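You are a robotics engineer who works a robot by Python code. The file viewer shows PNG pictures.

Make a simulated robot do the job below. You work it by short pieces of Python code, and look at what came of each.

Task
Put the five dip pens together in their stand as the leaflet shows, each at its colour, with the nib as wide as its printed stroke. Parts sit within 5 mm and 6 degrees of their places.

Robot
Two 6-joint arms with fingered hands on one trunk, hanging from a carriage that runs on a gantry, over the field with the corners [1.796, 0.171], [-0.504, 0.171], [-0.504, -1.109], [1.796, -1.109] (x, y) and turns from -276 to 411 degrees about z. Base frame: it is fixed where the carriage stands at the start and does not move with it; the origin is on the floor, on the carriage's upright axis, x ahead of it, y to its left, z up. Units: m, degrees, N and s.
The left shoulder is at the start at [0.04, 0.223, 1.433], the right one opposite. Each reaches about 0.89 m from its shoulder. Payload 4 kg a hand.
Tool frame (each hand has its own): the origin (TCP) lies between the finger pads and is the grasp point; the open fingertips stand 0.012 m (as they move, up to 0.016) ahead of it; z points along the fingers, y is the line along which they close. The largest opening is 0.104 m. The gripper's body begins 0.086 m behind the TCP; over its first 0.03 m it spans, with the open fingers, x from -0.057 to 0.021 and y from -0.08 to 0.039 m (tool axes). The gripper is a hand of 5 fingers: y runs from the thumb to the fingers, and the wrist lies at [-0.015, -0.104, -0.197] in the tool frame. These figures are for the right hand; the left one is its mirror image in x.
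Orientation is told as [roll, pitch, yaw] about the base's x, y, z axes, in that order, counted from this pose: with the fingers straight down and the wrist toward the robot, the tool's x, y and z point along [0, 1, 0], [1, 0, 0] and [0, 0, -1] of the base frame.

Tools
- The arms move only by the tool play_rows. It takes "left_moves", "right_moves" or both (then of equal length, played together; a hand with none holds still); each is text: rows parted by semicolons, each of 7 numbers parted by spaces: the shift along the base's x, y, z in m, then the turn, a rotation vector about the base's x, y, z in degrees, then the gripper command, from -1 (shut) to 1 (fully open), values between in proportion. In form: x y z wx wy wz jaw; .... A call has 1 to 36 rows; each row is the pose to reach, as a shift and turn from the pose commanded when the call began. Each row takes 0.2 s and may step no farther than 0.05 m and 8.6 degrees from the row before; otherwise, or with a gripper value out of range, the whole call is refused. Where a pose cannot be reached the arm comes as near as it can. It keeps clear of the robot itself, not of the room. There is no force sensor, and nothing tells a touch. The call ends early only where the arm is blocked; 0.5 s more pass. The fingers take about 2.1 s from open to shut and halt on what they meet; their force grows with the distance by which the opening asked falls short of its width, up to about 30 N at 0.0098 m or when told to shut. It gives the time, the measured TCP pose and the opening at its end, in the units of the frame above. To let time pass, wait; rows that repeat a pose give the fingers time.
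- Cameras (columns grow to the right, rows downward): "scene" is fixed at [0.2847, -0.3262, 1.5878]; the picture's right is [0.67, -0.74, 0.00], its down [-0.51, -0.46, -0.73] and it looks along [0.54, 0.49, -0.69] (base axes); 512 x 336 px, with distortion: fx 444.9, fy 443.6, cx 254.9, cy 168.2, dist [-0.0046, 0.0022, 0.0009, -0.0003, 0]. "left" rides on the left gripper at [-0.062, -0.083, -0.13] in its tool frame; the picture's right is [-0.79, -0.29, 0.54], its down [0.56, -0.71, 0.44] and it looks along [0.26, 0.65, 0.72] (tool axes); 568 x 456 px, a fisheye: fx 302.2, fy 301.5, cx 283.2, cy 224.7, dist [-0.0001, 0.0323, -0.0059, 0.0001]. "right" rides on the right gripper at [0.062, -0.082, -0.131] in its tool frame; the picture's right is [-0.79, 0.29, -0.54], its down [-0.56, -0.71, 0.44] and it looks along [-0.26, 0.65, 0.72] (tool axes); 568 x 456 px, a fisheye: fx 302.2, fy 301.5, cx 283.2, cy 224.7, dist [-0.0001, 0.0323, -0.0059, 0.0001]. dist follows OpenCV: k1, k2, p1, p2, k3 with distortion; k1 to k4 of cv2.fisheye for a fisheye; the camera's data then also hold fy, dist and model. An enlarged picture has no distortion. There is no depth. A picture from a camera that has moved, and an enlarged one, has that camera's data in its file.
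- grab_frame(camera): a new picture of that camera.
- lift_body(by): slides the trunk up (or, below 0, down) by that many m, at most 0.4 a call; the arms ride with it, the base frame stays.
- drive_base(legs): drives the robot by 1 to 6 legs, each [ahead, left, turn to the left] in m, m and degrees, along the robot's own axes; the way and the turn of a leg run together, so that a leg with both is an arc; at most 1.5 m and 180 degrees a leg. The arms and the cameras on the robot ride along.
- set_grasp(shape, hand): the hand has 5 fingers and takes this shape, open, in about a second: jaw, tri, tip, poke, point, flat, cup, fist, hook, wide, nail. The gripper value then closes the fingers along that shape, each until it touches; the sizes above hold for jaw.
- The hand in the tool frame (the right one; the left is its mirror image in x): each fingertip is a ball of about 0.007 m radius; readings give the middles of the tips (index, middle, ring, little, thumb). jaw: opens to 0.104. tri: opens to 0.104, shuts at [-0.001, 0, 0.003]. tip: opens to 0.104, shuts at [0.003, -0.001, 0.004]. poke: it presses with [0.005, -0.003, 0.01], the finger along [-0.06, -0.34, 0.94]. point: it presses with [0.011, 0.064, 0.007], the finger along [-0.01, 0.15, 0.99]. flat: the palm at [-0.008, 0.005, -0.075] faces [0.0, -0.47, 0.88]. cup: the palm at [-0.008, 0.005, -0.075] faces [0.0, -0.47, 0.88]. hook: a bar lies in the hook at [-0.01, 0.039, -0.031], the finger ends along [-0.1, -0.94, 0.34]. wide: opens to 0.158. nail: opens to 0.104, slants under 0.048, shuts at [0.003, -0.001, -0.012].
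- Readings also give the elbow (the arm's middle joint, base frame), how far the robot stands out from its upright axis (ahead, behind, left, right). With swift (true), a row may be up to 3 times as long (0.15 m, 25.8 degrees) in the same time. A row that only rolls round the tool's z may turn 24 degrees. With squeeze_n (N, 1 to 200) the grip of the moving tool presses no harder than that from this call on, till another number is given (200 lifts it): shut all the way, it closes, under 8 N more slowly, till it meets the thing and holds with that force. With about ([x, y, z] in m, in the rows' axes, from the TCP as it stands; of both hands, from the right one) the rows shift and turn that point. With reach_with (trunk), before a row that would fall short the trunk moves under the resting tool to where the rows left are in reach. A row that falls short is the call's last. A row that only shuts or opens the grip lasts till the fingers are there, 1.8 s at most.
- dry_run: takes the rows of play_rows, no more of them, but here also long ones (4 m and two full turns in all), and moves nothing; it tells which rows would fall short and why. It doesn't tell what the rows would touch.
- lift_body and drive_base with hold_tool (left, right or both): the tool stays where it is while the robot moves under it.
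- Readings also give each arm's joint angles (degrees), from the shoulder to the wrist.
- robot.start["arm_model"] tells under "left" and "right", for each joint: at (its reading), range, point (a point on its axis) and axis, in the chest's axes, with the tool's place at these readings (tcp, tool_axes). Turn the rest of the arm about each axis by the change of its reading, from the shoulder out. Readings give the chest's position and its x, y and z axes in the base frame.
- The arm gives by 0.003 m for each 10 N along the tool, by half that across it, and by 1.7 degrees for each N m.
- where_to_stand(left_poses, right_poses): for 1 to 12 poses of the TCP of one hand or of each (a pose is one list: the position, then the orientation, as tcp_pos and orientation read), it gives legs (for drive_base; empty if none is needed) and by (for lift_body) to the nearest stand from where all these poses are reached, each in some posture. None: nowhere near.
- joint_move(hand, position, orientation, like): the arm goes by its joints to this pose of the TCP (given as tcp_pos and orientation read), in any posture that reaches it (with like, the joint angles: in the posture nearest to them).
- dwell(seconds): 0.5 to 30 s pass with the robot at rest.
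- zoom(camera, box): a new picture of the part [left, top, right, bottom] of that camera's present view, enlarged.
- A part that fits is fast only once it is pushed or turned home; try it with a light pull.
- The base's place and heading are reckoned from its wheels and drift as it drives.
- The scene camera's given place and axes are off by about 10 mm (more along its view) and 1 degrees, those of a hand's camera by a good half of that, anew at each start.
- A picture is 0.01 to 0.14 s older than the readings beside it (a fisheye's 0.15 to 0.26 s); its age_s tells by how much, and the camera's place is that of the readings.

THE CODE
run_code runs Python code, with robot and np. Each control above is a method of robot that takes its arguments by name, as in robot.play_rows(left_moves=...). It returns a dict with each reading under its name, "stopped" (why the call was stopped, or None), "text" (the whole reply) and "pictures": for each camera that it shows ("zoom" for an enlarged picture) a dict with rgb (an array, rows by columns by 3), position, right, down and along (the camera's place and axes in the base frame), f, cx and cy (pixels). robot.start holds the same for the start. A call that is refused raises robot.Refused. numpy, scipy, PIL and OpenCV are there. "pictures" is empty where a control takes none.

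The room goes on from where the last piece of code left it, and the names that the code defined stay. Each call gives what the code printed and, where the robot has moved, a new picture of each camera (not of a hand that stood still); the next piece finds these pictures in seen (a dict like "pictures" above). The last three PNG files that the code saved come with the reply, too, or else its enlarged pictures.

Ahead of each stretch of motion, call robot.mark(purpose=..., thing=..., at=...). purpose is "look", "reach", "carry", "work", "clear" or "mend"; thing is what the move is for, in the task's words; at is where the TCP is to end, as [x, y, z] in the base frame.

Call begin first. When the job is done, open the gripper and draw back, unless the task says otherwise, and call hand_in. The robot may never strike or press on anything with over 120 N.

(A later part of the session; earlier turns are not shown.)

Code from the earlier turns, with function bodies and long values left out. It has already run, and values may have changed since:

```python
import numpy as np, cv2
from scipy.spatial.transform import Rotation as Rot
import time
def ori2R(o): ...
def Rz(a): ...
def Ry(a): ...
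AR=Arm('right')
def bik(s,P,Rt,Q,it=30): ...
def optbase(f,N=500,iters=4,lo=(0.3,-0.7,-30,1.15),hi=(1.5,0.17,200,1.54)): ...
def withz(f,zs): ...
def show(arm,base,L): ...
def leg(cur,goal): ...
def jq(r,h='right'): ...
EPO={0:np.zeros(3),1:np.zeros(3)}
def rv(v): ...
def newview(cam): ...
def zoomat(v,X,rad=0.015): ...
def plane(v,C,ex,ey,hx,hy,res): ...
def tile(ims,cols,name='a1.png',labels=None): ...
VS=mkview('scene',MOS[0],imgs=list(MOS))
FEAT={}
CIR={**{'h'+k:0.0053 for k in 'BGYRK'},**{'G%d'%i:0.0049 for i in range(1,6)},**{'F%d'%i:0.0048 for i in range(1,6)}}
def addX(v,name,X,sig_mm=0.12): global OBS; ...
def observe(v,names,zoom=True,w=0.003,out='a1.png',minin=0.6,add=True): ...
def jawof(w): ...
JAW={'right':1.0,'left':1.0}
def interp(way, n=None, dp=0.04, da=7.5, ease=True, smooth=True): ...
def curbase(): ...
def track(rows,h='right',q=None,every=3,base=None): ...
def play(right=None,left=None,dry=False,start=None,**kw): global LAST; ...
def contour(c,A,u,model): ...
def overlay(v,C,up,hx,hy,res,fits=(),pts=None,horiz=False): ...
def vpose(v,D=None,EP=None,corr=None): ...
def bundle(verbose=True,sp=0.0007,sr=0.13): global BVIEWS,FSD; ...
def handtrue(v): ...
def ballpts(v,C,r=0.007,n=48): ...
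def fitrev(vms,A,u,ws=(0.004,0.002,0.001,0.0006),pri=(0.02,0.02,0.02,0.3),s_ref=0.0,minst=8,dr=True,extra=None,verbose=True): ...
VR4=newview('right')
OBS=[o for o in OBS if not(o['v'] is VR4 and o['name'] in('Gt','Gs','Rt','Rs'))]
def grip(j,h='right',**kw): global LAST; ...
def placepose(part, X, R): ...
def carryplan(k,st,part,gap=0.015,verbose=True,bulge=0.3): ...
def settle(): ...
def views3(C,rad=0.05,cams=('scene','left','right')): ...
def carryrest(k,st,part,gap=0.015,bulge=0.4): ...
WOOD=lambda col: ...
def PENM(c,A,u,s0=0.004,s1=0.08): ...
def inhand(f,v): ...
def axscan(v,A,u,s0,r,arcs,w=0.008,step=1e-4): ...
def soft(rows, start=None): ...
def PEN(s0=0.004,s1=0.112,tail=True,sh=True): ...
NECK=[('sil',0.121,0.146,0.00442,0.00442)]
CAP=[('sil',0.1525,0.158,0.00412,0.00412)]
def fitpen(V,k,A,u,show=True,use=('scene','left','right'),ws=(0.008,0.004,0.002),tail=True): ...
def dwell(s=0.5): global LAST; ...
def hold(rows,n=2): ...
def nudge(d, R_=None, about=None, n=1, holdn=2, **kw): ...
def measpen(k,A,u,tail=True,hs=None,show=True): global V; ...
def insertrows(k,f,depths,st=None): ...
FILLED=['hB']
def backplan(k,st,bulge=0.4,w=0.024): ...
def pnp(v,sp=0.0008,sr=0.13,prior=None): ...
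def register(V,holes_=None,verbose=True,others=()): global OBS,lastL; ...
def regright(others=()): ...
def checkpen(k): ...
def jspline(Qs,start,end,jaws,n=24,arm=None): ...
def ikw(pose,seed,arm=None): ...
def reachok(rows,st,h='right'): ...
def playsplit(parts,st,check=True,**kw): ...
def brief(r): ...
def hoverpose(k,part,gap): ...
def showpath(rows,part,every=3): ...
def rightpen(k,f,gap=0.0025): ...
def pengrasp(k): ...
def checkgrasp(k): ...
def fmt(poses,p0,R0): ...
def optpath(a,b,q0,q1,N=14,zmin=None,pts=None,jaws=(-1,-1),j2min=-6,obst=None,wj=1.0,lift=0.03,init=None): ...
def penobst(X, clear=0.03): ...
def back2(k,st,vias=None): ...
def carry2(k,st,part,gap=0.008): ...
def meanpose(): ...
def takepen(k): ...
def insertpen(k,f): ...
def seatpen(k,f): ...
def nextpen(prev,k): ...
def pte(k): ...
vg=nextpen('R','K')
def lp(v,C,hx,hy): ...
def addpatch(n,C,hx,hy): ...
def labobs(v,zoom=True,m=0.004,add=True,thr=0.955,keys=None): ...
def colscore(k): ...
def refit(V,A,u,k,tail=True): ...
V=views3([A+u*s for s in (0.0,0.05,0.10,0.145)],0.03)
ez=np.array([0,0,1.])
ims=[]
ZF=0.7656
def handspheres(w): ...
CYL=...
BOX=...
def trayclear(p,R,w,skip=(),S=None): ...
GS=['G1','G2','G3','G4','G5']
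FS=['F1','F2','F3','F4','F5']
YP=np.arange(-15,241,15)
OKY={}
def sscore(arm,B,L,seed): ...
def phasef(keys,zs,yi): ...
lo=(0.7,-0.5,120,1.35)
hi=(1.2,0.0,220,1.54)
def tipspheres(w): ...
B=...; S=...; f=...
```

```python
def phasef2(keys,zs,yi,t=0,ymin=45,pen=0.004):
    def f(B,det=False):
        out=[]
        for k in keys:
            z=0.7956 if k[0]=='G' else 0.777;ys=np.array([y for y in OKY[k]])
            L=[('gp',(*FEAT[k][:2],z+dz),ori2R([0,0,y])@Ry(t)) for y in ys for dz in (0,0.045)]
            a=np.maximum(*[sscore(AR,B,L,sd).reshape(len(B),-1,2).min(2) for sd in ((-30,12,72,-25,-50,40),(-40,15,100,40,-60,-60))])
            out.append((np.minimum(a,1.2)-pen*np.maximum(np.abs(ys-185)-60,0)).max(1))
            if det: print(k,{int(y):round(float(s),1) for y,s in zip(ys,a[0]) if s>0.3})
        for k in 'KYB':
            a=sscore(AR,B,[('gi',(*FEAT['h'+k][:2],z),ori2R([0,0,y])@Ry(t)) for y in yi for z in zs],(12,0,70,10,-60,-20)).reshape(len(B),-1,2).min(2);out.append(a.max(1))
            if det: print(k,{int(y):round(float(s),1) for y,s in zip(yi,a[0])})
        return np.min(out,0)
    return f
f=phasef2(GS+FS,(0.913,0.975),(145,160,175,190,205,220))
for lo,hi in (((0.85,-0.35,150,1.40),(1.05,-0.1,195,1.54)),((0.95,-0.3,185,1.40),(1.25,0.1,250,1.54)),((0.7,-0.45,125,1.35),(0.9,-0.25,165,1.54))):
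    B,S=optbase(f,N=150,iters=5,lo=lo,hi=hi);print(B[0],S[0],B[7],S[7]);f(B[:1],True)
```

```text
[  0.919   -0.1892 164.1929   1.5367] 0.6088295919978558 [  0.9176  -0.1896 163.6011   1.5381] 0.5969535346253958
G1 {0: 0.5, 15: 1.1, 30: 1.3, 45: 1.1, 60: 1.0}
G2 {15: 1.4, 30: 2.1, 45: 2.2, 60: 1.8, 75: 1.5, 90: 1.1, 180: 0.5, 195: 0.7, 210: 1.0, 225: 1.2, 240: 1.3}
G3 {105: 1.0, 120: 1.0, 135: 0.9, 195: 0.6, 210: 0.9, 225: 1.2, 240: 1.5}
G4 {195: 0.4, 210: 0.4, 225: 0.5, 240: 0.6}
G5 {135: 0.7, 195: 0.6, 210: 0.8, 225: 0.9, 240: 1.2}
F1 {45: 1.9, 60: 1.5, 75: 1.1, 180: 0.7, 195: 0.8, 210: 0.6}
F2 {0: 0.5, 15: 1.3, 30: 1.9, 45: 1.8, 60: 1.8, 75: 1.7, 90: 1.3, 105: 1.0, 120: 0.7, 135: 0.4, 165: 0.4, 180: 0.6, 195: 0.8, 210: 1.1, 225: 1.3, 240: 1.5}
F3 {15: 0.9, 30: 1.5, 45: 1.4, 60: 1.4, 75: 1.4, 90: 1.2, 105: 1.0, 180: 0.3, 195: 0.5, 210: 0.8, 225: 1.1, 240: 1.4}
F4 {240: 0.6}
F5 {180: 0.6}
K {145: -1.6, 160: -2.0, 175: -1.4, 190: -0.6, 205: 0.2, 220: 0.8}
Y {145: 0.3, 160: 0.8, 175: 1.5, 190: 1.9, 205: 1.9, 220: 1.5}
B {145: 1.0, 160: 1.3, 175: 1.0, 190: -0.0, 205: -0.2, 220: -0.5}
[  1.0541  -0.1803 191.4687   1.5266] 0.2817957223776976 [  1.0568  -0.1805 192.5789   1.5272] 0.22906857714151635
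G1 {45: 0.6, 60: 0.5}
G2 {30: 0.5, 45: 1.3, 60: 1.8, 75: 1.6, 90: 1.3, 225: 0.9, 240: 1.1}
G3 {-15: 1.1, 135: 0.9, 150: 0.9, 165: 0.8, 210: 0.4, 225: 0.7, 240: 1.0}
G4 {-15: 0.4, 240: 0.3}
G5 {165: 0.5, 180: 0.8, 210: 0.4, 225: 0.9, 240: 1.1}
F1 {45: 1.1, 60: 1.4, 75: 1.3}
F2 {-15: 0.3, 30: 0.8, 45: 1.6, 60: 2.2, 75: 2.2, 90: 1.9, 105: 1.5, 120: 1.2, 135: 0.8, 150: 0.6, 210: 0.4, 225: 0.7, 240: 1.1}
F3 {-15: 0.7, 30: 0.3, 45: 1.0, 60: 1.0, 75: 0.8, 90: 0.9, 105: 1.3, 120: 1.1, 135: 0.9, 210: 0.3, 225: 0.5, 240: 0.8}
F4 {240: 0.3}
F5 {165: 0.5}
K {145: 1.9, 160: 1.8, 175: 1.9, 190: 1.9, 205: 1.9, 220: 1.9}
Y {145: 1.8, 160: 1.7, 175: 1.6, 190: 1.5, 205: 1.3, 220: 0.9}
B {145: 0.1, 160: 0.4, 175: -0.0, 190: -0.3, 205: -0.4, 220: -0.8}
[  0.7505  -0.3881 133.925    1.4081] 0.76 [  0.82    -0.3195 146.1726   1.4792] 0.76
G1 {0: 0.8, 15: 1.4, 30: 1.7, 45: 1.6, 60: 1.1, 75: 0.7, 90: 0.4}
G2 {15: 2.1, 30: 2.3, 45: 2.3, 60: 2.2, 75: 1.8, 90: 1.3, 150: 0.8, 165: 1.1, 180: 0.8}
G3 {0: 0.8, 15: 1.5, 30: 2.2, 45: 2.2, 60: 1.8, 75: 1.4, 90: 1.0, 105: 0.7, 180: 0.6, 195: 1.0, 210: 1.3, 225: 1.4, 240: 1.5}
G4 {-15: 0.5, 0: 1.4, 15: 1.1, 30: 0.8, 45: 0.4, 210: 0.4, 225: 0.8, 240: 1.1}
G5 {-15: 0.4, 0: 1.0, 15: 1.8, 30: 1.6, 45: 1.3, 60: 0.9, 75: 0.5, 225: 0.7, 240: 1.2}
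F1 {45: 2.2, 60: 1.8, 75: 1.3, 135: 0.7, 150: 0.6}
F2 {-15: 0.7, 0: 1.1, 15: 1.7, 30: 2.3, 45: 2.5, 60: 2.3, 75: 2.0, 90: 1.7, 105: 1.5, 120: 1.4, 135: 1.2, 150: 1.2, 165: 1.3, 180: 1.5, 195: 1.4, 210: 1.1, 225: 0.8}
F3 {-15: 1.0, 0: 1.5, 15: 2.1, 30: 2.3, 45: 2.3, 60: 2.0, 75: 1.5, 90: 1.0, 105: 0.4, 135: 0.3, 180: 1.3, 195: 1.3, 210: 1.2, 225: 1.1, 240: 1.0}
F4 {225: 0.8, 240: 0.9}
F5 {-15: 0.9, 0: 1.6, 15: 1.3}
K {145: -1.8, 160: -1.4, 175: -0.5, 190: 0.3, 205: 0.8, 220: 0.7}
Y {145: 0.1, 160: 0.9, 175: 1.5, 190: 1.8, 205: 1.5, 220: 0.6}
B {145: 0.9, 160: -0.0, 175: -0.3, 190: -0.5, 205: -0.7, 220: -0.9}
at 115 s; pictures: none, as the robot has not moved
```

```python
def nibf3(t,det=False):
    Rp=ori2R([0,0,91])@Ry(t)
    def f(B):
        a=sscore(AR,B,[('np',p,Rp) for p in [(1.017,0.2,0.795),(1.017,0.2,0.83),(1.209,0.204,0.795),(1.209,0.204,0.825)]],(-20,25,55,-45,-50,100))
        b=sscore(AR,B,[('ni',(*FEAT['h'+k][:2],z),ori2R([0,0,199.7])@Ry(t)) for k in 'KB' for z in (0.948,0.975)],(12,0,70,10,-43,-50))
        if det: print(t,np.round(a[0],2),np.round(b[0],2))
        return np.minimum(a.min(1),b.min(1))
    return f
fg=phasef(GS+FS,(0.913,0.97),(145,160,175,190,205,220))
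for t in (-15,-25,-35):
    B,S=optbase(nibf3(t),N=300,iters=5,lo=(0.65,-0.5,120,1.3),hi=(1.2,0.0,220,1.54));print('nib alone',t,B[0],S[0])
for t in (-25,-35):
    fs=[fg,withz(nibf3(t),(1.38,1.43,1.48))]
    B,S=optbase(lambda B:np.min([f(B) for f in fs],0),N=150,iters=5,lo=(0.7,-0.45,125,1.38),hi=(0.88,-0.27,155,1.5));print(t,B[0],S[0],[f(B[:1]) for f in fs])
    fg(B[:1],True)
    for z in (1.38,1.43,1.48): b=B[:1].copy();b[0,3]=z;nibf3(t,True)(b)
```

```text
nib alone -15 [  1.0467  -0.1469 182.8259   1.54  ] 0.9213325286251527
nib alone -25 [  1.0622  -0.1426 188.1893   1.54  ] 1.1805210977444638
nib alone -35 [  0.8055  -0.4315 146.6562   1.4144] 1.4280174748572172
-25 [  0.795   -0.3925 144.8626   1.4275] 0.783620435056085 [array([0.7836]), array([0.807])]
G1 {0: 0.9, 15: 1.4, 30: 1.7, 45: 1.5, 60: 1.0}
G2 {15: 2.0, 30: 2.1, 45: 2.2, 60: 2.1, 75: 1.7, 90: 1.1, 150: 0.6, 165: 1.1, 180: 0.8}
G3 {0: 1.0, 15: 1.5, 30: 2.2, 45: 1.8, 60: 1.4, 75: 1.1, 90: 0.7, 195: 0.7, 210: 1.0, 225: 1.4, 240: 1.5}
G4 {0: 0.7, 15: 0.8, 30: 0.5}
G5 {0: 1.1, 15: 1.8, 30: 1.5, 45: 1.1, 60: 0.8, 240: 0.6}
F1 {45: 2.2, 60: 1.7, 75: 1.1, 150: 0.6}
F2 {-15: 0.8, 0: 1.1, 15: 1.6, 30: 2.2, 45: 2.5, 60: 2.3, 75: 2.0, 90: 1.6, 105: 1.2, 120: 1.0, 135: 0.9, 150: 0.8, 165: 0.8, 180: 1.2, 195: 1.3, 210: 1.1, 225: 0.8}
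F3 {-15: 0.9, 0: 1.7, 15: 2.1, 30: 2.2, 45: 2.0, 60: 1.6, 75: 1.3, 90: 0.9, 180: 1.2, 195: 1.3, 210: 1.2, 225: 1.1, 240: 1.1}
F4 {225: 0.8, 240: 0.7}
F5 {0: 1.3, 15: 1.1}
K {145: -0.3, 160: 0.7, 175: 1.7, 190: 2.0, 205: 2.0, 220: 1.4}
Y {145: 1.9, 160: 2.2, 175: 2.3, 190: 2.0, 205: 1.5, 220: 0.6}
B {145: 0.8, 160: -0.0, 175: -0.2, 190: -0.4, 205: -0.7, 220: -0.8}
-25 [ 2.27  1.77  0.57 -0.41] [0.72 0.61 1.99 2.17]
-25 [2.04 2.24 0.89 1.05] [0.91 0.81 1.5  1.8 ]
-25 [1.65 1.93 0.39 0.72] [1.09 0.99 0.11 1.12]
-35 [  0.8254  -0.3769 151.5142   1.4497] 0.704462691560197 [array([0.7045]), array([0.7177])]
G1 {0: 1.1, 15: 1.5, 30: 1.7, 45: 1.3, 60: 0.9}
G2 {15: 2.1, 30: 2.2, 45: 2.3, 60: 2.1, 75: 1.6, 90: 1.0, 165: 0.9, 180: 0.9}
G3 {0: 1.1, 15: 1.7, 30: 2.0, 45: 1.7, 60: 1.4, 75: 1.0, 90: 0.7, 195: 0.5, 210: 0.8, 225: 1.1, 240: 1.5}
G4 {0: 0.5, 15: 0.8, 30: 0.6}
G5 {0: 1.3, 15: 1.7, 30: 1.5, 45: 1.1, 60: 0.8, 75: 0.5, 240: 0.6}
F1 {45: 2.1, 60: 1.6, 75: 1.0}
F2 {-15: 0.9, 0: 1.2, 15: 1.7, 30: 2.3, 45: 2.5, 60: 2.3, 75: 1.9, 90: 1.5, 105: 1.0, 120: 0.6, 135: 0.7, 150: 0.6, 165: 0.6, 180: 0.9, 195: 1.2, 210: 1.1, 225: 0.9, 240: 0.6}
F3 {0: 1.3, 15: 2.1, 30: 2.2, 45: 1.8, 60: 1.5, 75: 1.2, 90: 0.9, 180: 0.8, 195: 1.3, 210: 1.2, 225: 1.1, 240: 1.1}
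F4 {225: 0.7, 240: 0.6}
F5 {0: 1.0, 15: 1.1}
K {145: 0.5, 160: 1.4, 175: 2.0, 190: 2.3, 205: 2.5, 220: 1.9}
Y {145: 2.2, 160: 2.3, 175: 2.2, 190: 2.0, 205: 1.5, 220: 0.7}
B {145: 0.9, 160: 0.0, 175: -0.2, 190: -0.4, 205: -0.6, 220: -0.8}
-35 [ 2.29  1.86  0.43 -0.37] [0.36 0.22 2.2  2.32]
-35 [2.33 2.42 1.44 0.85] [0.61 0.48 1.9  2.07]
-35 [2.   2.25 1.1  1.4 ] [0.84 0.72 1.46 1.72]
at 115 s; pictures: none, as the robot has not moved
```

```python
st=handtrue(V['right']);z=st[1][:,2].copy();z[2]=0;z/=np.linalg.norm(z);j=jawof(0.028)
WR=[(st[0]-z*0.012+[0,0,0.003],st[1],j),(st[0]-z*0.04+[0,0,0.015],st[1],j),(st[0]-z*0.06+[0,0,0.028],st[1],j)]
robot.mark(purpose='clear',thing='black pen holder',at=WR[-1][0].tolist())
grip(j);FILLED.append('hK')
playsplit([(None,hold(soft(WR),2))],st)
PK='KRYGB'
V=views3([FEAT['h'+k]+[0,0,0.105] for k in PK],0.03)
for c in ('scene','left'):
    for k in PK: zoomat(V[c],FEAT['h'+k]+[0,0,0.03],0.04)
register(V)
def fittop(V,k,A=None,u=None,ws=(0.005,0.0025),use=None,body=True,verbose=True):
    use=use or list(V);A=FEAT['h'+k]-[0,0,0.0385] if A is None else A;u=ez if u is None else u
    piv=lambda A_,u_:np.r_[(A_+u_*0.02-FEAT['h'+k])[:2]/7e-4,(A_[2]-(FEAT['h'+k][2]-0.0385))/3e-4]
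    f=fitrev([(V[c],NECK,WOOD) for c in use],A,u,ws=ws,s_ref=0.13,verbose=False,extra=piv) if ws else dict(A=A,u=u)
    m=NECK+CAP+[('cir',0.1499,0.00442,[(-54,54)])]
    return fitrev([(V[c],m+(PEN(0.05,0.11,False,False) if body and c!='right' else [])) for c in use],f['A'],f['u'],ws=(0.001,0.0007,0.0005),s_ref=0.15,extra=piv,verbose=verbose)
PP={k:fittop(V,k) for k in PK}
for k in PK: print(k,'top',PP[k]['A']+0.16*PP[k]['u'],'rel',((PP[k]['A']+0.16*PP[k]['u']-FEAT['h'+k])*1e3).round(2),'lean',np.degrees(PP[k]['u'][:2]).round(2))
tile([overlay(V[c],PP[k]['A']+0.148*PP[k]['u'],ez,0.009,0.016,1.3e-4,[PP[k]]) for c in V for k in PK],8)
```

```text
t 116.8 stopped None tcp [0.488, 0.0754, 0.8682] [71.7, -3.5, 103.9] w 0.0281 q [-12.2, -1.4, 0.0, 66.4, -152.1, -26.1, -128.3] z 1.4324
  tips [[0.0082, 0.0212, 0.0045], [-0.0098, 0.0217, 0.0043], [-0.0001, -0.0221, 0.0033]]
t 118.1 stopped None tcp [0.5468, 0.0879, 0.8973] [71.7, -3.5, 103.9] w 0.0286 q [-23.2, 1.8, 0.0, 80.5, -147.5, -23.1, -130.1] z 1.4324
  off target mm [ 0.96 -0.43  0.08] deg [-0.27  0.22  0.09]
  registered [('left', 4, 0.02), ('right', 1, 0.0)]
fit A [0.4858 0.0719 0.7686] u [0.0039 0.0041 1.    ] sd mm [0.05 0.06 0.08] deg [0.09 0.17] dr [0.06 0.09 0.02] ['s 80/161', 'l 85/161', 'r 61/61']
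fit A [0.4667 0.1251 0.7686] u [0.0034 0.002  1.    ] sd mm [0.05 0.08 0.09] deg [0.09 0.21] dr [0.05 0.07 0.01] ['s 85/161', 'l 98/161', 'r 52/61']
fit A [0.4485 0.1776 0.7687] u [0.0035 0.0015 1.    ] sd mm [0.05 0.08 0.1 ] deg [0.08 0.21] dr [0.12 0.08 0.01] ['s 68/161', 'l 91/161', 'r 47/61']
fit A [0.4296 0.2304 0.7689] u [ 0.0006 -0.0023  1.    ] sd mm [0.04 0.07 0.1 ] deg [0.07 0.21] dr [0.01 0.09 0.05] ['s 78/161', 'l 88/161', 'r 47/61']
fit A [0.4103 0.2832 0.7689] u [ 0.0024 -0.0006  1.    ] sd mm [0.04 0.08 0.1 ] deg [0.05 0.2 ] dr [-0.01  0.05 -0.  ] ['s 106/161', 'l 109/161', 'r 48/61']
K top [0.4865 0.0726 0.9286] rel [ -0.2    0.22 121.1 ] lean [0.22 0.24]
R top [0.4672 0.1254 0.9286] rel [ -0.55   0.29 121.1 ] lean [0.19 0.11]
Y top [0.449  0.1779 0.9287] rel [  0.13   0.09 121.28] lean [0.2  0.08]
G top [0.4296 0.23   0.9289] rel [ -0.39  -0.5  121.37] lean [ 0.03 -0.13]
B top [0.4107 0.2831 0.9289] rel [ -0.47   0.02 121.34] lean [ 0.14 -0.03]
at 118 s; pictures: scene, right, a1.png
```

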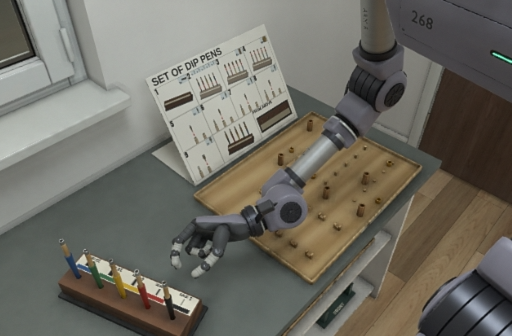

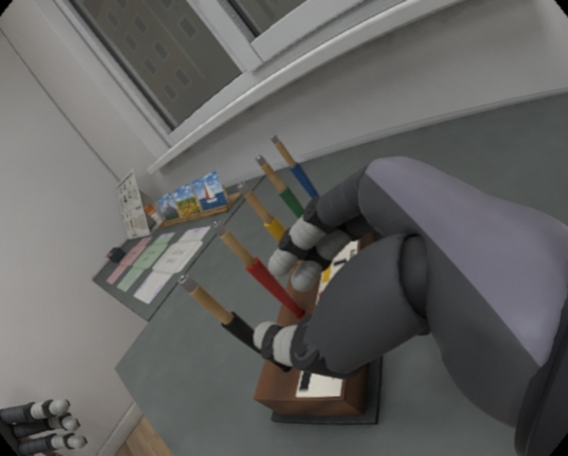

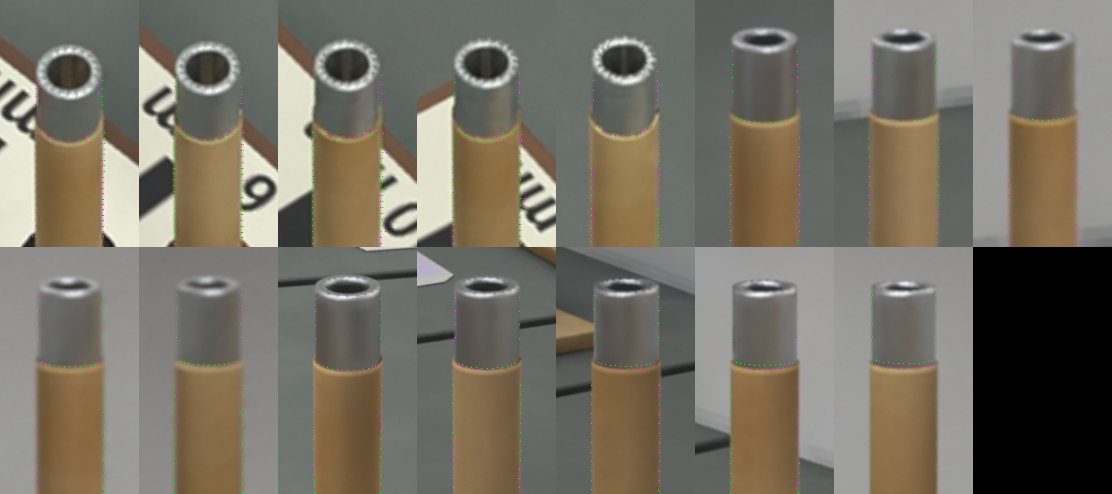

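```python
def topfit1(v,A,u,ws=(0.001,0.0007,0.0005),coarse=None,model=None):
    d=A+0.15*u-vpose(v)[0];d/=np.linalg.norm(d);P=A+0.15*u
    ex=lambda A_,u_:np.r_[(A_+0.15*u_-P)@d/1e-4,(u_-u)[:2]/1e-3]
    if coarse:
        f=fitrev([(v,NECK,WOOD)],A,u,ws=coarse,s_ref=0.15,verbose=False,extra=lambda A_,u_:np.r_[ex(A_,u_),(A_-A)[2]/2e-4]);A=f['A']
        ts,g=axscan(v,A,u,0.1499,0.00442,[(-50,50)],coarse[0]);A=A+u*ts[g.argmax()];P=A+0.15*u
    f=fitrev([(v,model or [('sil',0.135,0.147,0.00442,0.00442)]+CAP+[('cir',0.1499,0.00442,[(-54,54)])])],A,u,ws=ws,s_ref=0.15,verbose=False,extra=ex)
    d=f['dbg'][0];f['inl']=float(((np.abs(d[3])<2.5e-4)&d[4]).mean());return f
def topobs(v,keys=PK,tag='T',coarse=None,zoom=False,minin=0.55):
    out={}
    for k in keys:
        P=FEAT.get(tag+k,PP[k]['A']+0.15*PP[k]['u'])
        if zoom and zoomat(v,P,0.02) is None: continue
        try: f=topfit1(v,P-0.15*PP[k]['u'],PP[k]['u'],coarse=coarse)
        except Exception as e: continue
        X=f['A']+0.15*f['u'];out[k]=(((X-P)*1e3).round(2).tolist(),round(f['inl'],2))
        if f['inl']>minin: addX(v,tag+k,X,0.1)
    return out
for c in V:
    vv=VS if c=='scene' else V[c]
    if c=='scene':
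        print(c,topobs(V[c]))
        for o in OBS:
            if o['v'] is V[c]: o['v']=VS
    else: OBS+=V[c]['obs'];print(c,topobs(V[c]))
# drop the early hand-picked points and the views taken before the arm had settled
OBS=[o for o in OBS if not(o.get('man') and o['name'] in ('c1','c2','b1'))]
t0=time.time();bundle();print(time.time()-t0)
for k in PK: print(k,FEAT['T'+k]-FEAT['h'+k])
baseG=(0.78,-0.352,140.3)
robot.mark(purpose='reach',thing='cork sleeve for the black pen',at=[0.978,0.071,0.796])
cb=curbase();r=robot.drive_base(legs=[leg(cb[:3],baseG)]);LAST=r;brief(r);print(r['robot x, y, heading'],r['chest position'],r['left_tcp_pos'])
EPOCH=2;EPO[2]=np.zeros(3)
```

```text
scene {'K': ([0.03, 0.23, 0.14], 0.9), 'R': ([0.02, 0.34, 0.24], 0.79), 'Y': ([0.04, 0.42, 0.33], 0.79), 'G': ([0.05, 0.26, 0.22], 0.92), 'B': ([-0.11, 0.35, 0.29], 0.92)}
left {'K': ([0.07, -0.17, -0.3], 1.0), 'R': ([0.04, -0.14, -0.35], 1.0), 'Y': ([0.19, -0.21, -0.5], 1.0), 'G': ([0.03, -0.16, -0.54], 1.0), 'B': ([0.15, -0.18, -0.61], 1.0)}
right {'K': ([0.05, -0.27, -0.25], 1.0), 'R': ([-0.0, -0.38, -0.46], 0.97), 'Y': ([-0.04, -0.45, -0.72], 1.0), 'G': ([-0.0, -0.32, -0.81], 0.95), 'B': ([0.03, -0.28, -1.0], 1.0)}
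scene [ 0.52 -0.48 -0.85] [ 1.9 -1.  -9.4] sd [0.07 0.08 0.06] [1.5 1.2 1.3]
left [0.07 0.13 0.21] [-8.  -2.6 -2.7] sd [0.07 0.06 0.08] [0.7 0.9 0.9]
right [0.7  0.65 0.54] [-0.5 -5.9 -0.1] sd [0.07 0.09 0.08] [0.5 0.5 0.7]
epoch 0 [ 0.5 -0.6] 0.01
 view 31 right 2 rms 0.03 [-0.03  0.04  0.02] [-0.4 -0.3 -0.1]
 view 32 left 9 rms 0.03 [-0.07 -0.01 -0.05] [-0.1 -0.   0.1]
 view 33 right 6 rms 0.03 [-0.01  0.06 -0.04] [ 0.4 -0.1  0.3]
worst [('G1', 1, 2.34), ('Gs', 2, 0.29), ('Rt', 5, 0.21), ('Gs', 5, 0.21), ('Yt', 1, 1.16)]
8.679866075515747
K [-0.0002  0.0003  0.1112]
R [-0.0006  0.0005  0.1112]
Y [0.0002 0.0005 0.1113]
G [-0.0003  0.0001  0.1111]
B [-0.0005  0.0008  0.111 ]
t 120.0 stopped None tcp [0.5892, 0.0627, 0.8979] [71.7, -3.5, 76.8] w 0.0286 q [-23.2, 1.8, 0.0, 80.4, -147.5, -23.1, -130.0] z 1.4326
[0.7799, -0.348, 139.9] [0.7797, -0.3495, 1.4326] [0.3551, -0.0617, 0.9252]
at 120 s; pictures: scene, right, left
```

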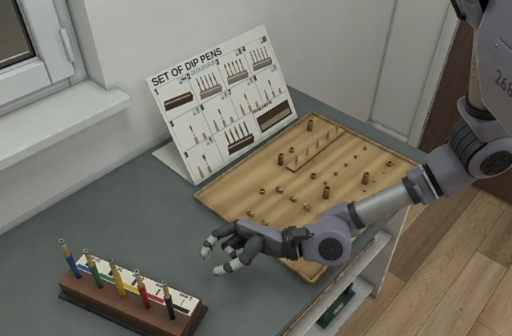

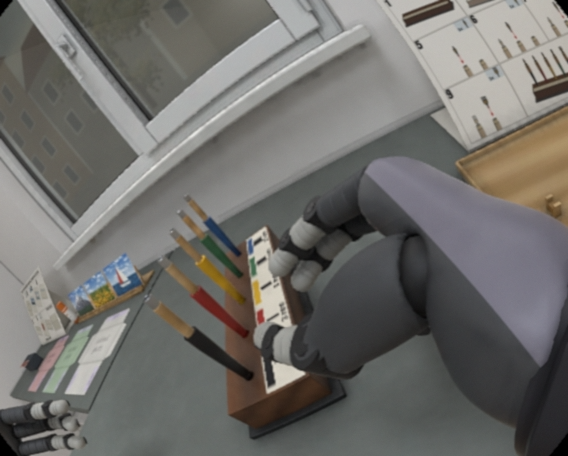

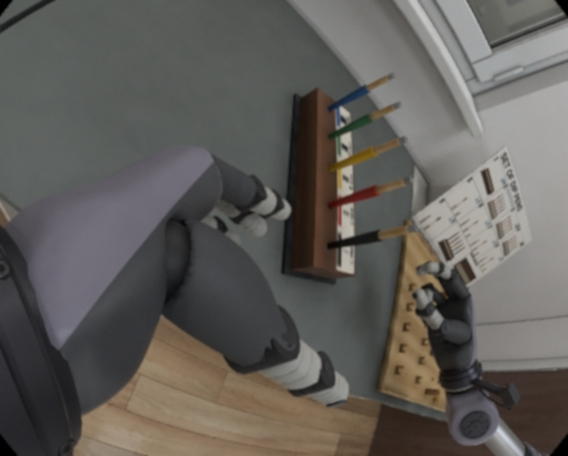

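```python
drop=[v for v in BVIEWS[11:32]];OBS=[o for o in OBS if not any(o['v'] is v for v in drop)]
settle();V={c:newview(c) for c in ('left','right')}
for c,v in V.items():
    print(c,{n:((x-FEAT[n])*1e3).round(1)[:2].tolist() for n,(x,cc) in labobs(v,True,m=0.009).items()})
    pnp(v,0.004,0.6)
    print(topobs(v,zoom=True,coarse=(0.004,0.002)))
    pnp(v,0.004,0.6);labobs(v,False);print(topobs(v));print(v['corr'])
print(observe(V['left'],['G1','G2','F1','F2'],w=0.008,out=None).keys())
bundle()
```

```text
left {'tR': [1.0, 2.4], 'tY': [0.8, 2.6], 'sY': [0.8, 2.5], 'sG': [0.3, 2.6], 'sB': [-0.1, 2.8], 'e0': [1.4, 2.0], 'e1': [1.2, 2.2]}
{'K': ([-0.09, 0.12, 0.14], 1.0), 'R': ([0.02, -0.03, 0.19], 0.95), 'Y': ([-0.03, 0.02, 0.12], 1.0), 'G': ([0.05, -0.04, 0.15], 1.0), 'B': ([0.14, -0.04, 0.12], 1.0)}
{'K': ([-0.06, 0.05, -0.03], 1.0), 'R': ([0.06, -0.04, 0.01], 0.95), 'Y': ([-0.05, 0.02, -0.03], 1.0), 'G': ([0.01, -0.0, 0.01], 1.0), 'B': ([0.04, -0.01, 0.01], 1.0)}
[-0.001   0.0001 -0.0053 -0.0014  0.0002 -0.0006]
right {'tR': [-0.5, 0.9], 'sY': [-0.9, 1.1], 'sG': [-1.2, 1.5], 'tB': [-1.5, 1.9], 'sB': [-1.5, 1.9], 'e2': [-0.7, 0.9], 'e3': [-1.0, 1.3], 'e4': [-1.3, 1.6], 'e5': [-1.6, 2.0]}
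{'K': ([-0.18, -0.27, 0.23], 0.9), 'R': ([-0.15, -0.17, 0.23], 1.0), 'Y': ([-0.2, -0.21, 0.09], 1.0), 'G': ([-0.26, -0.22, 0.19], 1.0), 'B': ([-0.31, -0.24, 0.19], 0.97)}
{'K': ([-0.02, -0.03, -0.0], 0.9), 'R': ([0.03, 0.05, 0.02], 1.0), 'Y': ([0.01, -0.01, -0.05], 1.0), 'G': ([-0.03, -0.02, 0.03], 1.0), 'B': ([-0.07, -0.04, 0.06], 0.97)}
[-0.0031  0.0025 -0.0024 -0.0001  0.0001 -0.0006]
dict_keys([])
scene [ 0.54 -0.46 -0.8 ] [ 1.4 -0.7 -9.8] sd [0.06 0.08 0.06] [1.5 1.1 1.6]
left [-0.01  0.15  0.26] [-8.  -3.1 -2.8] sd [0.08 0.07 0.09] [0.7 1.  1. ]
right [0.66 0.67 0.58] [-0.1 -6.1  0.2] sd [0.07 0.08 0.08] [0.5 0.5 0.8]
epoch 0 [-0.2 -0.3] -0.04
epoch 2 [-0.6 -1.2] -0.17
 view 12 right 6 rms 0.03 [ 0.05  0.11 -0.04] [ 0.1 -0.4  0.7]
 view 13 left 12 rms 0.04 [-0.04  0.07 -0.08] [-0.2 -0.4 -0.4]
 view 14 right 15 rms 0.02 [-0.09  0.07 -0.01] [0.2 0.4 0. ]
worst [('G1', 1, 2.41), ('Gs', 2, 0.29), ('Rt', 5, 0.23), ('Kt', 1, 1.15), ('Gs', 5, 0.21)]
at 120 s; pictures: a1.png
```

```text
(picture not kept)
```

```python
GOFF=np.array([-0.0015,0.0012,0.0033-0.010])   # top centre of a sleeve in the tool frame
def gpose(k,yaw):
    R=ori2R([0,0,yaw]);return FEAT[k]-R@GOFF,R
base=curbase();print(base)
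show(AR,base,[('G3 %d'%y,*gpose('G3',y)) for y in (210,225,240)]+[('G5 %d'%y,*gpose('G5',y)) for y in (15,240)]+[('G4 %d'%y,*gpose('G4',y)) for y in (0,240)]+[('G2 %d'%y,*gpose('G2',y)) for y in (75,180)]+[('G1 45',*gpose('G1',45))])
show(AR,base,[('%s %d'%(k,y),FEAT['h'+k]+[0,0,0.15],ori2R([0,0,y])) for k,y in (('K',205),('K',215),('R',200),('Y',190),('G',175),('B',155))])
```

```text
(np.float64(0.7777118555069883), np.float64(-0.35062539354954664), np.float64(139.67116634712252), np.float64(1.4326))
G3 210 [0.979 0.071 0.793] [ -42.   50.   89.  102.  -47. -107.] 0.058 elb [ 1.16 -0.03  1.25] w [1.06 0.14 0.99]
G3 210 [0.979 0.071 0.793] [-38.  44.  64. -67.  55.  45.] 0.076 elb [ 1.15 -0.06  1.22] w [1.06 0.14 0.99]
G3 225 [0.979 0.071 0.793] [ -37.   49.   88.   95.  -59. -114.] 0.069 elb [ 1.14 -0.03  1.23] w [1.04 0.16 0.99]
G3 225 [0.979 0.071 0.793] [-34.  45.  62. -77.  64.  40.] 0.075 elb [ 1.13 -0.04  1.21] w [1.04 0.16 0.99]
G3 240 [0.979 0.072 0.793] [ -33.   46.   87.   86.  -70. -121.] 0.075 elb [ 1.13 -0.03  1.22] w [1.02 0.17 0.99]
G3 240 [0.979 0.072 0.793] [-29.  45.  61. -87.  71.  33.] 0.075 elb [ 1.12 -0.03  1.2 ] w [1.02 0.17 0.99]
G5 15 [ 0.986 -0.024  0.793] [-41.   2.  99. -28. -83. 136.] 0.099 elb [ 1.05 -0.28  1.15] w [ 0.89 -0.07  0.99]
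G5 240 [ 0.99  -0.025  0.793] [ -47.   42.  100.   80.  -61. -116.] 0.074 elb [ 1.17 -0.08  1.24] w [1.03 0.07 0.99]
G5 240 [ 0.99  -0.025  0.793] [-44.  42.  75. -88.  61.  37.] 0.083 elb [ 1.16 -0.08  1.23] w [1.03 0.07 0.99]
G4 0 [1.09  0.029 0.793] [-45.  23.  97.  -0. -83. 152.] 0.096 elb [ 1.13 -0.18  1.19] w [0.99 0.01 0.99]
G4 0 [1.09  0.029 0.793] [ -45.   43.   93. -160.   79.  -27.] 0.091 elb [ 1.16 -0.07  1.23] w [0.99 0.01 0.99]
G4 240 [1.093 0.028 0.793] [ -47.   52.   82.  100.  -60. -138.] 0.066 elb [ 1.17 -0.03  1.27] w [1.13 0.13 0.99]
G4 240 [1.093 0.028 0.793] [-44.  47.  57. -74.  66.  17.] 0.068 elb [ 1.16 -0.05  1.24] w [1.13 0.13 0.99]
G2 75 [0.992 0.238 0.793] [-31.  33.  79. -14. -40.  95.] 0.066 elb [ 1.11 -0.09  1.17] w [0.98 0.13 0.99]
G2 180 [0.995 0.237 0.793] [ -18.   51.   56.  114.  -52. -102.] 0.045 elb [1.1  0.03 1.22] w [1.1  0.25 0.99]
G2 180 [0.995 0.237 0.793] [-13.  45.  29. -59.  61.  52.] 0.039 elb [1.07 0.01 1.19] w [1.1  0.25 0.99]
G1 45 [1.168 0.275 0.793] [-31.  43.  60.   3. -38. 112.] 0.065 elb [ 1.12 -0.05  1.2 ] w [1.11 0.19 0.99]
G1 45 [1.168 0.275 0.793] [ -31.   55.   54. -155.   34.  -83.] 0.046 elb [1.13 0.01 1.25] w [1.11 0.19 0.99]
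K 205 [0.486 0.072 0.958] [ 14.  -7.  96.  26. -93. -59.] 0.1 elb [ 0.78 -0.11  1.11] w [0.57 0.13 1.15]
K 205 [0.486 0.072 0.958] [  15.    9.   82. -138.   82.  113.] 0.106 elb [ 0.83 -0.04  1.11] w [0.57 0.13 1.15]
K 215 [0.486 0.072 0.958] [ 17.  -6.  92.  30. -97. -67.] 0.103 elb [ 0.77 -0.1   1.11] w [0.56 0.14 1.15]
K 215 [0.486 0.072 0.958] [  18.    9.   77. -136.   87.  103.] 0.108 elb [ 0.82 -0.03  1.12] w [0.56 0.14 1.15]
R 200 [0.468 0.125 0.958] [ 21.  -2.  86.  29. -87. -56.] 0.107 elb [ 0.77 -0.07  1.12] w [0.56 0.17 1.15]
R 200 [0.468 0.125 0.958] [  22.   11.   71. -136.   78.  113.] 0.099 elb [ 0.82 -0.    1.13] w [0.56 0.17 1.15]
Y 190 [0.449 0.178 0.958] [ 27.   0.  77.  28. -79. -50.] 0.104 elb [ 0.75 -0.03  1.14] w [0.55 0.21 1.15]
Y 190 [0.449 0.178 0.958] [  28.   12.   61. -137.   71.  118.] 0.088 elb [0.8  0.02 1.15] w [0.55 0.21 1.15]
G 175 [0.43  0.231 0.958] [ 33.   1.  66.  23. -69. -38.] 0.094 elb [ 0.73 -0.01  1.16] w [0.54 0.24 1.15]
G 175 [0.43  0.231 0.958] [  34.   13.   52. -142.   61.  129.] 0.076 elb [0.78 0.04 1.17] w [0.54 0.24 1.15]
B 155 [0.411 0.283 0.958] [ 40.   0.  52.  11. -56. -19.] 0.078 elb [0.71 0.   1.19] w [0.51 0.25 1.15]
B 155 [0.411 0.283 0.958] [  41.   12.   43. -152.   51.  148.] 0.062 elb [0.75 0.06 1.2 ] w [0.51 0.25 1.15]
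at 120 s; pictures: none, as the robot has not moved
```

```python
st=handtrue(V['right']);P,Rg=gpose('G3',228);w=jawof(0.028)
b=(P+[0,0,0.035],Rg);q1=ikw(b,[-37,49,88,95,-59,-114])
HP2=handspheres(0.028)[[0,5,10,15,18,20],:3]
W=optpath(st,b,jq(LAST),q1,pts=HP2,zmin=0.822,jaws=(w,w),lift=0.025)
WR=interp(W,dp=0.042,da=8.0)+[(P+[0,0,0.018],Rg,w),(P+[0,0,0.005],Rg,w),(P,Rg,w)]
track(WR);print(min(trayclear(p,R,0.028,skip=['G3']) for p,R,j in WR),reachok(WR[:36],st))
```

```text
2 [0.634 0.074 0.898] [ -28.   -1.   83. -124.  -25. -138.] 0.0 0.048 elb [ 0.99 -0.25  1.11] w [ 0.76 -0.1   0.96]
   5 [0.691 0.088 0.899] [ -32.   -4.   89.  -95.  -28. -149.] 0.0 0.042 elb [ 0.99 -0.28  1.12] w [ 0.78 -0.1   0.98]
   8 [0.746 0.1   0.896] [ -34.   -6.   97.  -66.  -35. -158.] 0.0 0.044 elb [ 1.   -0.29  1.13] w [ 0.8  -0.08  1.01]
   11 [0.797 0.107 0.891] [ -36.   -4.  107.  -40.  -47. -161.] 0.0 0.063 elb [ 1.01 -0.29  1.14] w [ 0.82 -0.06  1.04]
   14 [0.843 0.109 0.883] [ -38.    6.  115.  -15.  -61. -152.] 0.0 0.086 elb [ 1.06 -0.25  1.14] w [ 0.86 -0.02  1.07]
   17 [0.882 0.106 0.871] [ -40.   23.  120.   12.  -70. -133.] 0.0 0.075 elb [ 1.12 -0.17  1.17] w [0.89 0.04 1.08]
   20 [0.915 0.098 0.857] [ -43.   41.  118.   40.  -67. -114.] 0.0 0.065 elb [ 1.15 -0.08  1.22] w [0.92 0.09 1.08]
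   23 [0.945 0.086 0.842] [ -43.   52.  109.   69.  -59. -108.] 0.0 0.065 elb [ 1.16 -0.03  1.26] w [0.97 0.14 1.06]
   26 [0.974 0.073 0.83 ] [ -43.   56.   97.   96.  -55. -111.] 0.0 0.067 elb [ 1.16 -0.01  1.27] w [1.03 0.16 1.03]
   29 [0.979 0.071 0.798] [ -37.   49.   89.   94.  -60. -115.] 0.0 0.071 elb [ 1.15 -0.03  1.24] w [1.04 0.16 1.  ]
   30 [0.979 0.071 0.793] [ -36.   48.   87.   93.  -61. -116.] 0.0 0.071 elb [ 1.14 -0.03  1.23] w [1.04 0.16 0.99]
track right 31 rows: min sv 0.041 margin 11 err 0.0000 max dq 10
0.020749397598899683 True
at 120 s; pictures: scene
```

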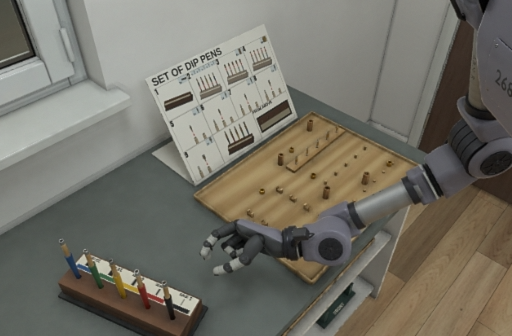

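```python
playsplit([(('reach','cork sleeve for the black pen'),hold(WR,2))],st)
LEFTON=set(GS+FS)
def checkround(k,off):
    v=regright(others=[n for n in LEFTON]);p,R=handtrue(v)
    X=(FEAT[k]-p)@R;print('part top in tool',X,'wanted',off,'seen',[o['name'] for o in v['obs']]);zoomat(v,p,0.04)
    T=np.array(LAST['right_fingertips'])[[0,1,4]];L=0.034 if k[0]=='G' else 0.0116;r0=0.0082 if k[0]=='G' else 0.007
    tile([overlay(v,p,ez,0.035,0.03,1.8e-4,pts=np.concatenate([ballpts(v,c) for c in p+T@R.T]+[contour(vpose(v)[0],FEAT[k],ez,[('cir',0,r0,[(0,350)]),('cir',-L,r0,[(-90,90)])])[0]]))],1)
    return v,R@(X-off)
vg,dg=checkround('G3',GOFF);print(dg)
```

```text
t 126.6 stopped None tcp [0.9799, 0.0725, 0.7927] [0.0, 0.0, -131.6] w 0.0286 q [-35.6, 47.9, 0.0, 87.0, 92.8, -61.6, -115.9] z 1.4326
  off target mm [-2.36 -0.09 -0.77] deg [0.07 0.07 0.15]
  registered [('right', 5, 0.15)]
part top in tool [ 0.0001  0.0012 -0.0076] wanted [-0.0015  0.0012 -0.0067] seen ['G4', 'G3', 'G5', 'F3', 'F2']
[ 0.0012 -0.0011  0.0009]
at 127 s; pictures: scene, right, a1.png
```

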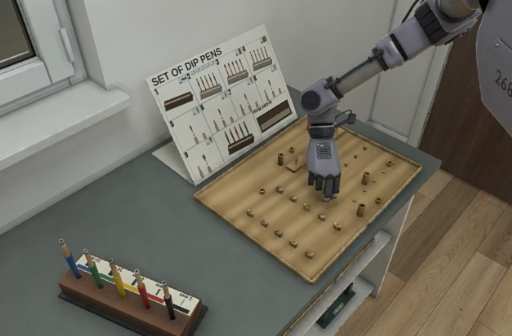

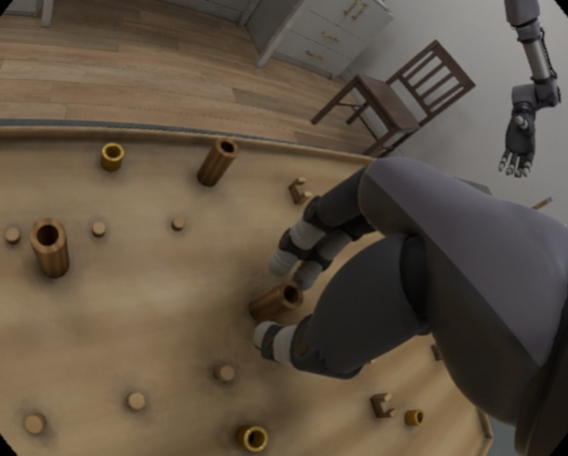

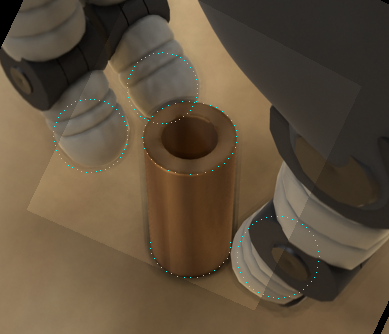

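```python
OBS+=vg['obs']
st=handtrue(vg);P=st[0]+dg*[1,1,0.5]
r=play([(P,st[1],JAW['right']),(P,st[1],JAW['right']),(P,st[1],-1)],start=st,squeeze_n=12)
print(np.array(r['right_fingertips'])[[0,1,4]])
LEFTON.discard('G3')
v=regright(others=list(LEFTON));p,R=handtrue(v);zoomat(v,p,0.035);vh=v
g=observe(v,['G3'],add=False,out=None,w=0.004);print({k:((x['C']-FEAT[k])*1e3).round(2) for k,x in g.items()})
tile([overlay(v,p,ez,0.035,0.03,1.8e-4,pts=contour(vpose(v)[0],FEAT['G3'],ez,[('cir',0,0.0082,[(0,350)]),('cir',-0.034,0.0082,[(-90,90)])])[0])],1)
```

```text
t 128.4 stopped None tcp [0.9803, 0.0722, 0.7924] [0.0, 0.0, -131.6] w 0.0091 q [-36.0, 48.1, 0.0, 87.1, 93.1, -61.3, -116.0] z 1.4326
  off target mm [ 0.74 -1.19  0.19] deg [ 0.03  0.03 -0.14]
[[ 0.0065  0.0084  0.0043]
 [-0.0103  0.0121  0.0036]
 [ 0.0012 -0.0122  0.0032]]
  registered [('right', 5, 0.13)]
{}
at 128 s; pictures: scene, right, a1.png
```

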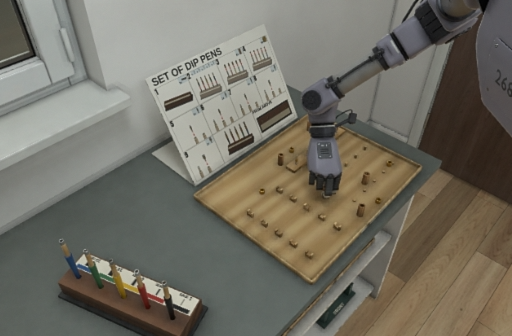

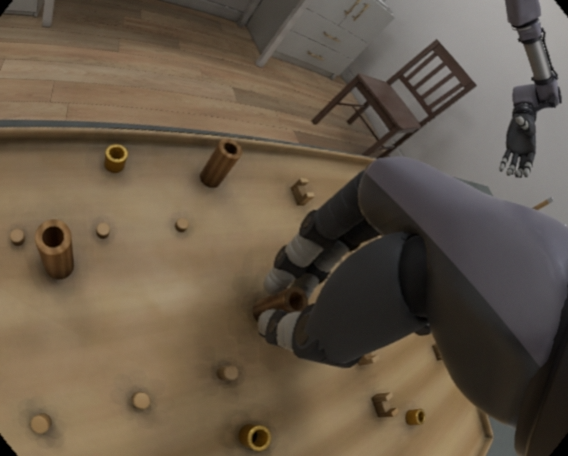

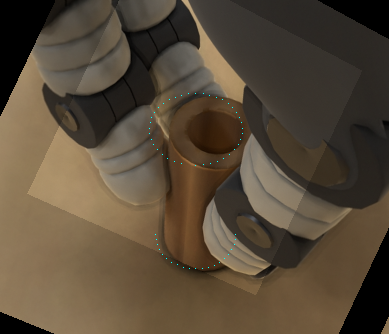

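```python
GL=0.034;GR=0.0082
def tubemodel(top=True,sil=(0.002,0.03),bottom=True,sides=(1,-1),arc=(-60,60)):
    m=[]
    if sil: m.append(('sil',sil[0],sil[1],GR,GR,sides))
    if bottom: m.append(('cir',0.0003,GR-0.0002,[arc]))
    if top: m+= [('cir',GL,0.0049,[(0,350)])]
    return m
p,R=handtrue(vh)
top=FEAT['G3']+R@np.array([-0.0033,-0.0005,0]);A=FEAT['G3']-[0,0,GL]
f=fitrev([(vh,[('sil',0.003,0.03,GR,GR),('cir',0.0003,GR-0.0002,[(-70,70)]),('cir',GL,0.0049,[(0,350)]),('cir',GL,GR-0.0002,[(0,350)])])],A,top-A,ws=(0.0012,0.0008,0.0005),s_ref=0.02,extra=lambda A_,u_:np.array([(A_[2]-ZF-0.0006)/3e-4]))
tile([overlay(vh,p,ez,0.02,0.025,1.3e-4,[f])],1)
PG=dict(A=(f['A']-p)@R,u=f['u']@R);print(PG,PG['A']+GL*PG['u'])
```

```text
fit A [0.9777 0.0733 0.7661] u [-0.0396  0.0039  0.9992] sd mm [0.25 0.09 0.3 ] deg [0.54 0.43] dr [-0.04] ['r 42/138']
{'A': array([-0.003 ,  0.0005,  0.0267]), 'u': array([-0.0345,  0.0226, -0.9991])} [-0.0042  0.0013 -0.0072]
at 128 s; pictures: a1.png
```

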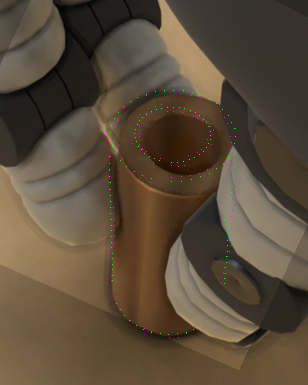

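```python
PG=dict(A=np.array([-0.002,0.001,0.0267]),u=np.array([-0.003,0,-0.034]));PG['u']/=np.linalg.norm(PG['u'])
YAW={'K':205,'R':200,'Y':190,'G':175,'B':155}
def pentop(k): return FEAT['T'+k]+0.01*PP[k]['u']
TOPZ=0.93
def carryround(k,st,part,gap=0.008,lift=0.04,seed=(25,0,80,25,-80,-50),init=None,L=GL):
    up=(st[0]+[0,0,lift],st[1]);E=placepose(part,pentop(k)+[0,0,gap+0.012],ori2R([0,0,YAW[k]]))
    pts=np.r_[[part['A']],handspheres(0.016)[[15,18],:3]]
    W=optpath(up,E,ikw(up,jq(LAST)),ikw(E,seed),pts=pts,zmin=0.825,obst=lambda X:penobst(X,0.018),lift=0.035,init=init)
    pre=[(st[0]+[0,0,0.008],st[1],-1)]
    return pre+interp(pre+W,dp=0.042,da=8.0)+[(E[0]-[0,0,0.009],E[1],-1),(E[0]-[0,0,0.012],E[1],-1)]
st=handtrue(vh);WR=hold(carryround('K',st,PG),3);track(WR)
playsplit([(('carry','cork sleeve for the black pen'),WR)],st)
p,R=WR[-1][:2]
V=views3([pentop('K')+[0,0,z] for z in (-0.012,0.025)],0.025)
```

```text
2 [0.954 0.073 0.843] [ -43.   58.   99.   98.  -55. -107.] 0.0 0.065 elb [1.16 0.   1.28] w [1.01 0.16 1.04]
   5 [0.848 0.077 0.893] [-33.  54. 112.  87. -62. -84.] 0.0001 0.062 elb [1.14 0.   1.25] w [0.91 0.17 1.09]
   8 [0.737 0.079 0.935] [-18.  39. 118.  71. -76. -67.] 0.0 0.069 elb [ 1.07 -0.03  1.17] w [0.81 0.16 1.13]
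   11 [0.622 0.076 0.961] [ -3.  15. 116.  50. -91. -60.] 0.0 0.079 elb [ 0.94 -0.08  1.1 ] w [0.71 0.14 1.16]
   14 [0.509 0.071 0.974] [ 10.  -6. 105.  26. -94. -61.] 0.0 0.091 elb [ 0.8  -0.13  1.1 ] w [0.61 0.12 1.17]
   17 [0.489 0.069 0.963] [ 11.  -9. 100.  22. -91. -62.] 0.0 0.096 elb [ 0.78 -0.13  1.11] w [0.58 0.11 1.16]
   20 [0.489 0.069 0.963] [ 11.  -9. 100.  22. -91. -62.] 0.0 0.096 elb [ 0.78 -0.13  1.11] w [0.58 0.11 1.16]
track right 21 rows: min sv 0.061 margin 14 err 0.0001 max dq 8
t 132.7 stopped None tcp [0.4887, 0.0697, 0.9652] [-4.9, -0.1, -155.0] w 0.0082 q [11.5, -9.0, 0.0, 100.4, 22.4, -91.0, -62.0] z 1.4326
  off target mm [ 0.28 -1.23  0.81] deg [-0.09  0.12 -0.32]
at 133 s; pictures: scene, right, 1343_zoom.png, 1345_zoom.png, 1346_zoom.png
```

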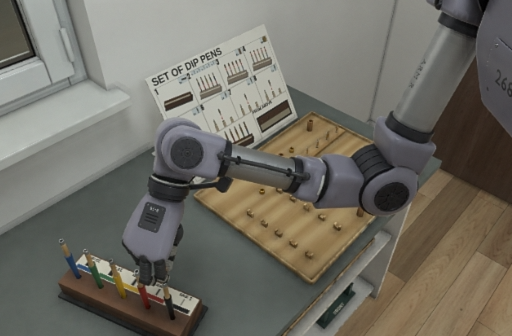

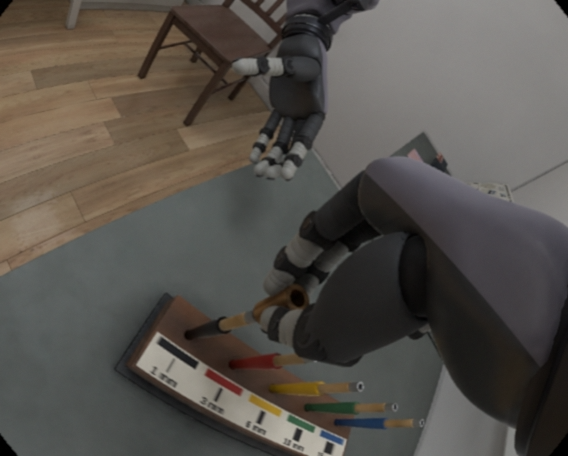

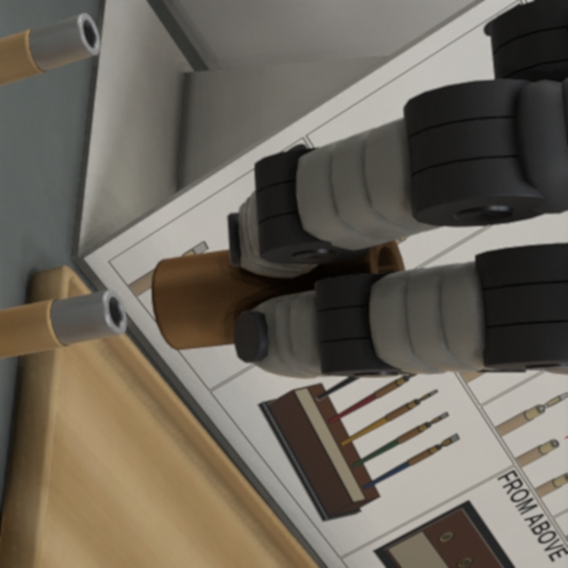

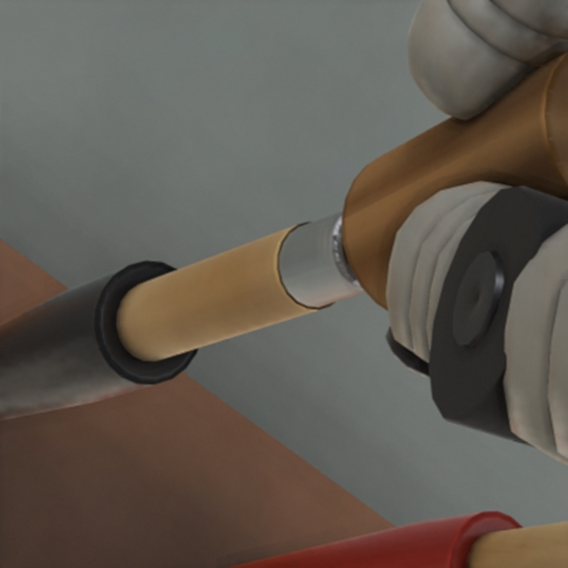

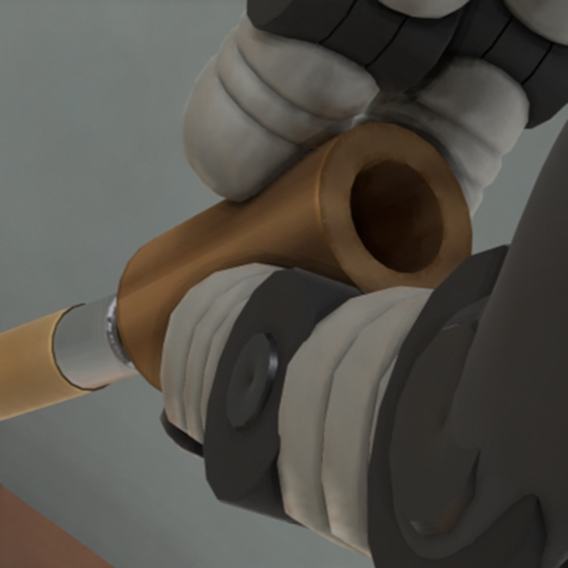

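```python
def regtops(V,keys,tag='T'):
    global OBS,lastL
    out=[]
    for c,v in V.items():
        if c=='scene': continue
        pr=None
        if c=='left' and lastL is not None and lastL['ep']==v['ep'] and np.linalg.norm(lastL['pos']-v['pos'])<0.006:
            t,R=vpose(lastL);t0,R0=vpose(v,corr=np.zeros(6));pr=np.r_[Rot.from_matrix(R@R0.T).as_rotvec(),t-t0];v['corr']=pr.copy()
        sp=(0.0005,0.08,pr) if pr is not None else ()
        labobs(v);pnp(v,*sp);a=topobs(v,keys,tag,coarse=(0.003,0.0015),zoom=True,minin=0.8);n=pnp(v,*sp)
        v['obs']=[o for o in OBS if o['v'] is v];OBS=[o for o in OBS if o['v'] is not v]
        out.append((c,n,[o['name'] for o in v['obs']]))
    if 'left' in V: lastL=V['left']
    print('  registered',out)
lastL=[v for v in BVIEWS if v['cam']=='left'][-1]
regtops(V,PK)
p,R=handtrue(V['right']);A=p+R@PG['A'];u=R@PG['u']
def both(v,A,u,k):
    c=vpose(v)[0];return np.r_[contour(c,A,u,tubemodel())[0],contour(c,pentop(k)-0.16*PP[k]['u'],PP[k]['u'],NECK+CAP+[('cir',0.16,0.004,[(0,350)])])[0]]
tile([overlay(V[c],pentop('K')+[0,0,0.015],ez,0.02,0.035,1.3e-4,pts=both(V[c],A,u,'K')) for c in V],3)
```

```text
registered [('left', (12, 0.11), ['tR', 'tY', 'sY', 'sG', 'sB', 'e0', 'e1', 'TK', 'TR', 'TY', 'TG', 'TB']), ('right', (19, 0.1), ['tK', 'sK', 'tR', 'sR', 'tY', 'sY', 'tG', 'sG', 'sB', 'e0', 'e1', 'e2', 'e3', 'e4', 'e5', 'TK', 'TY', 'TG', 'TB'])]
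at 133 s; pictures: a1.png
```

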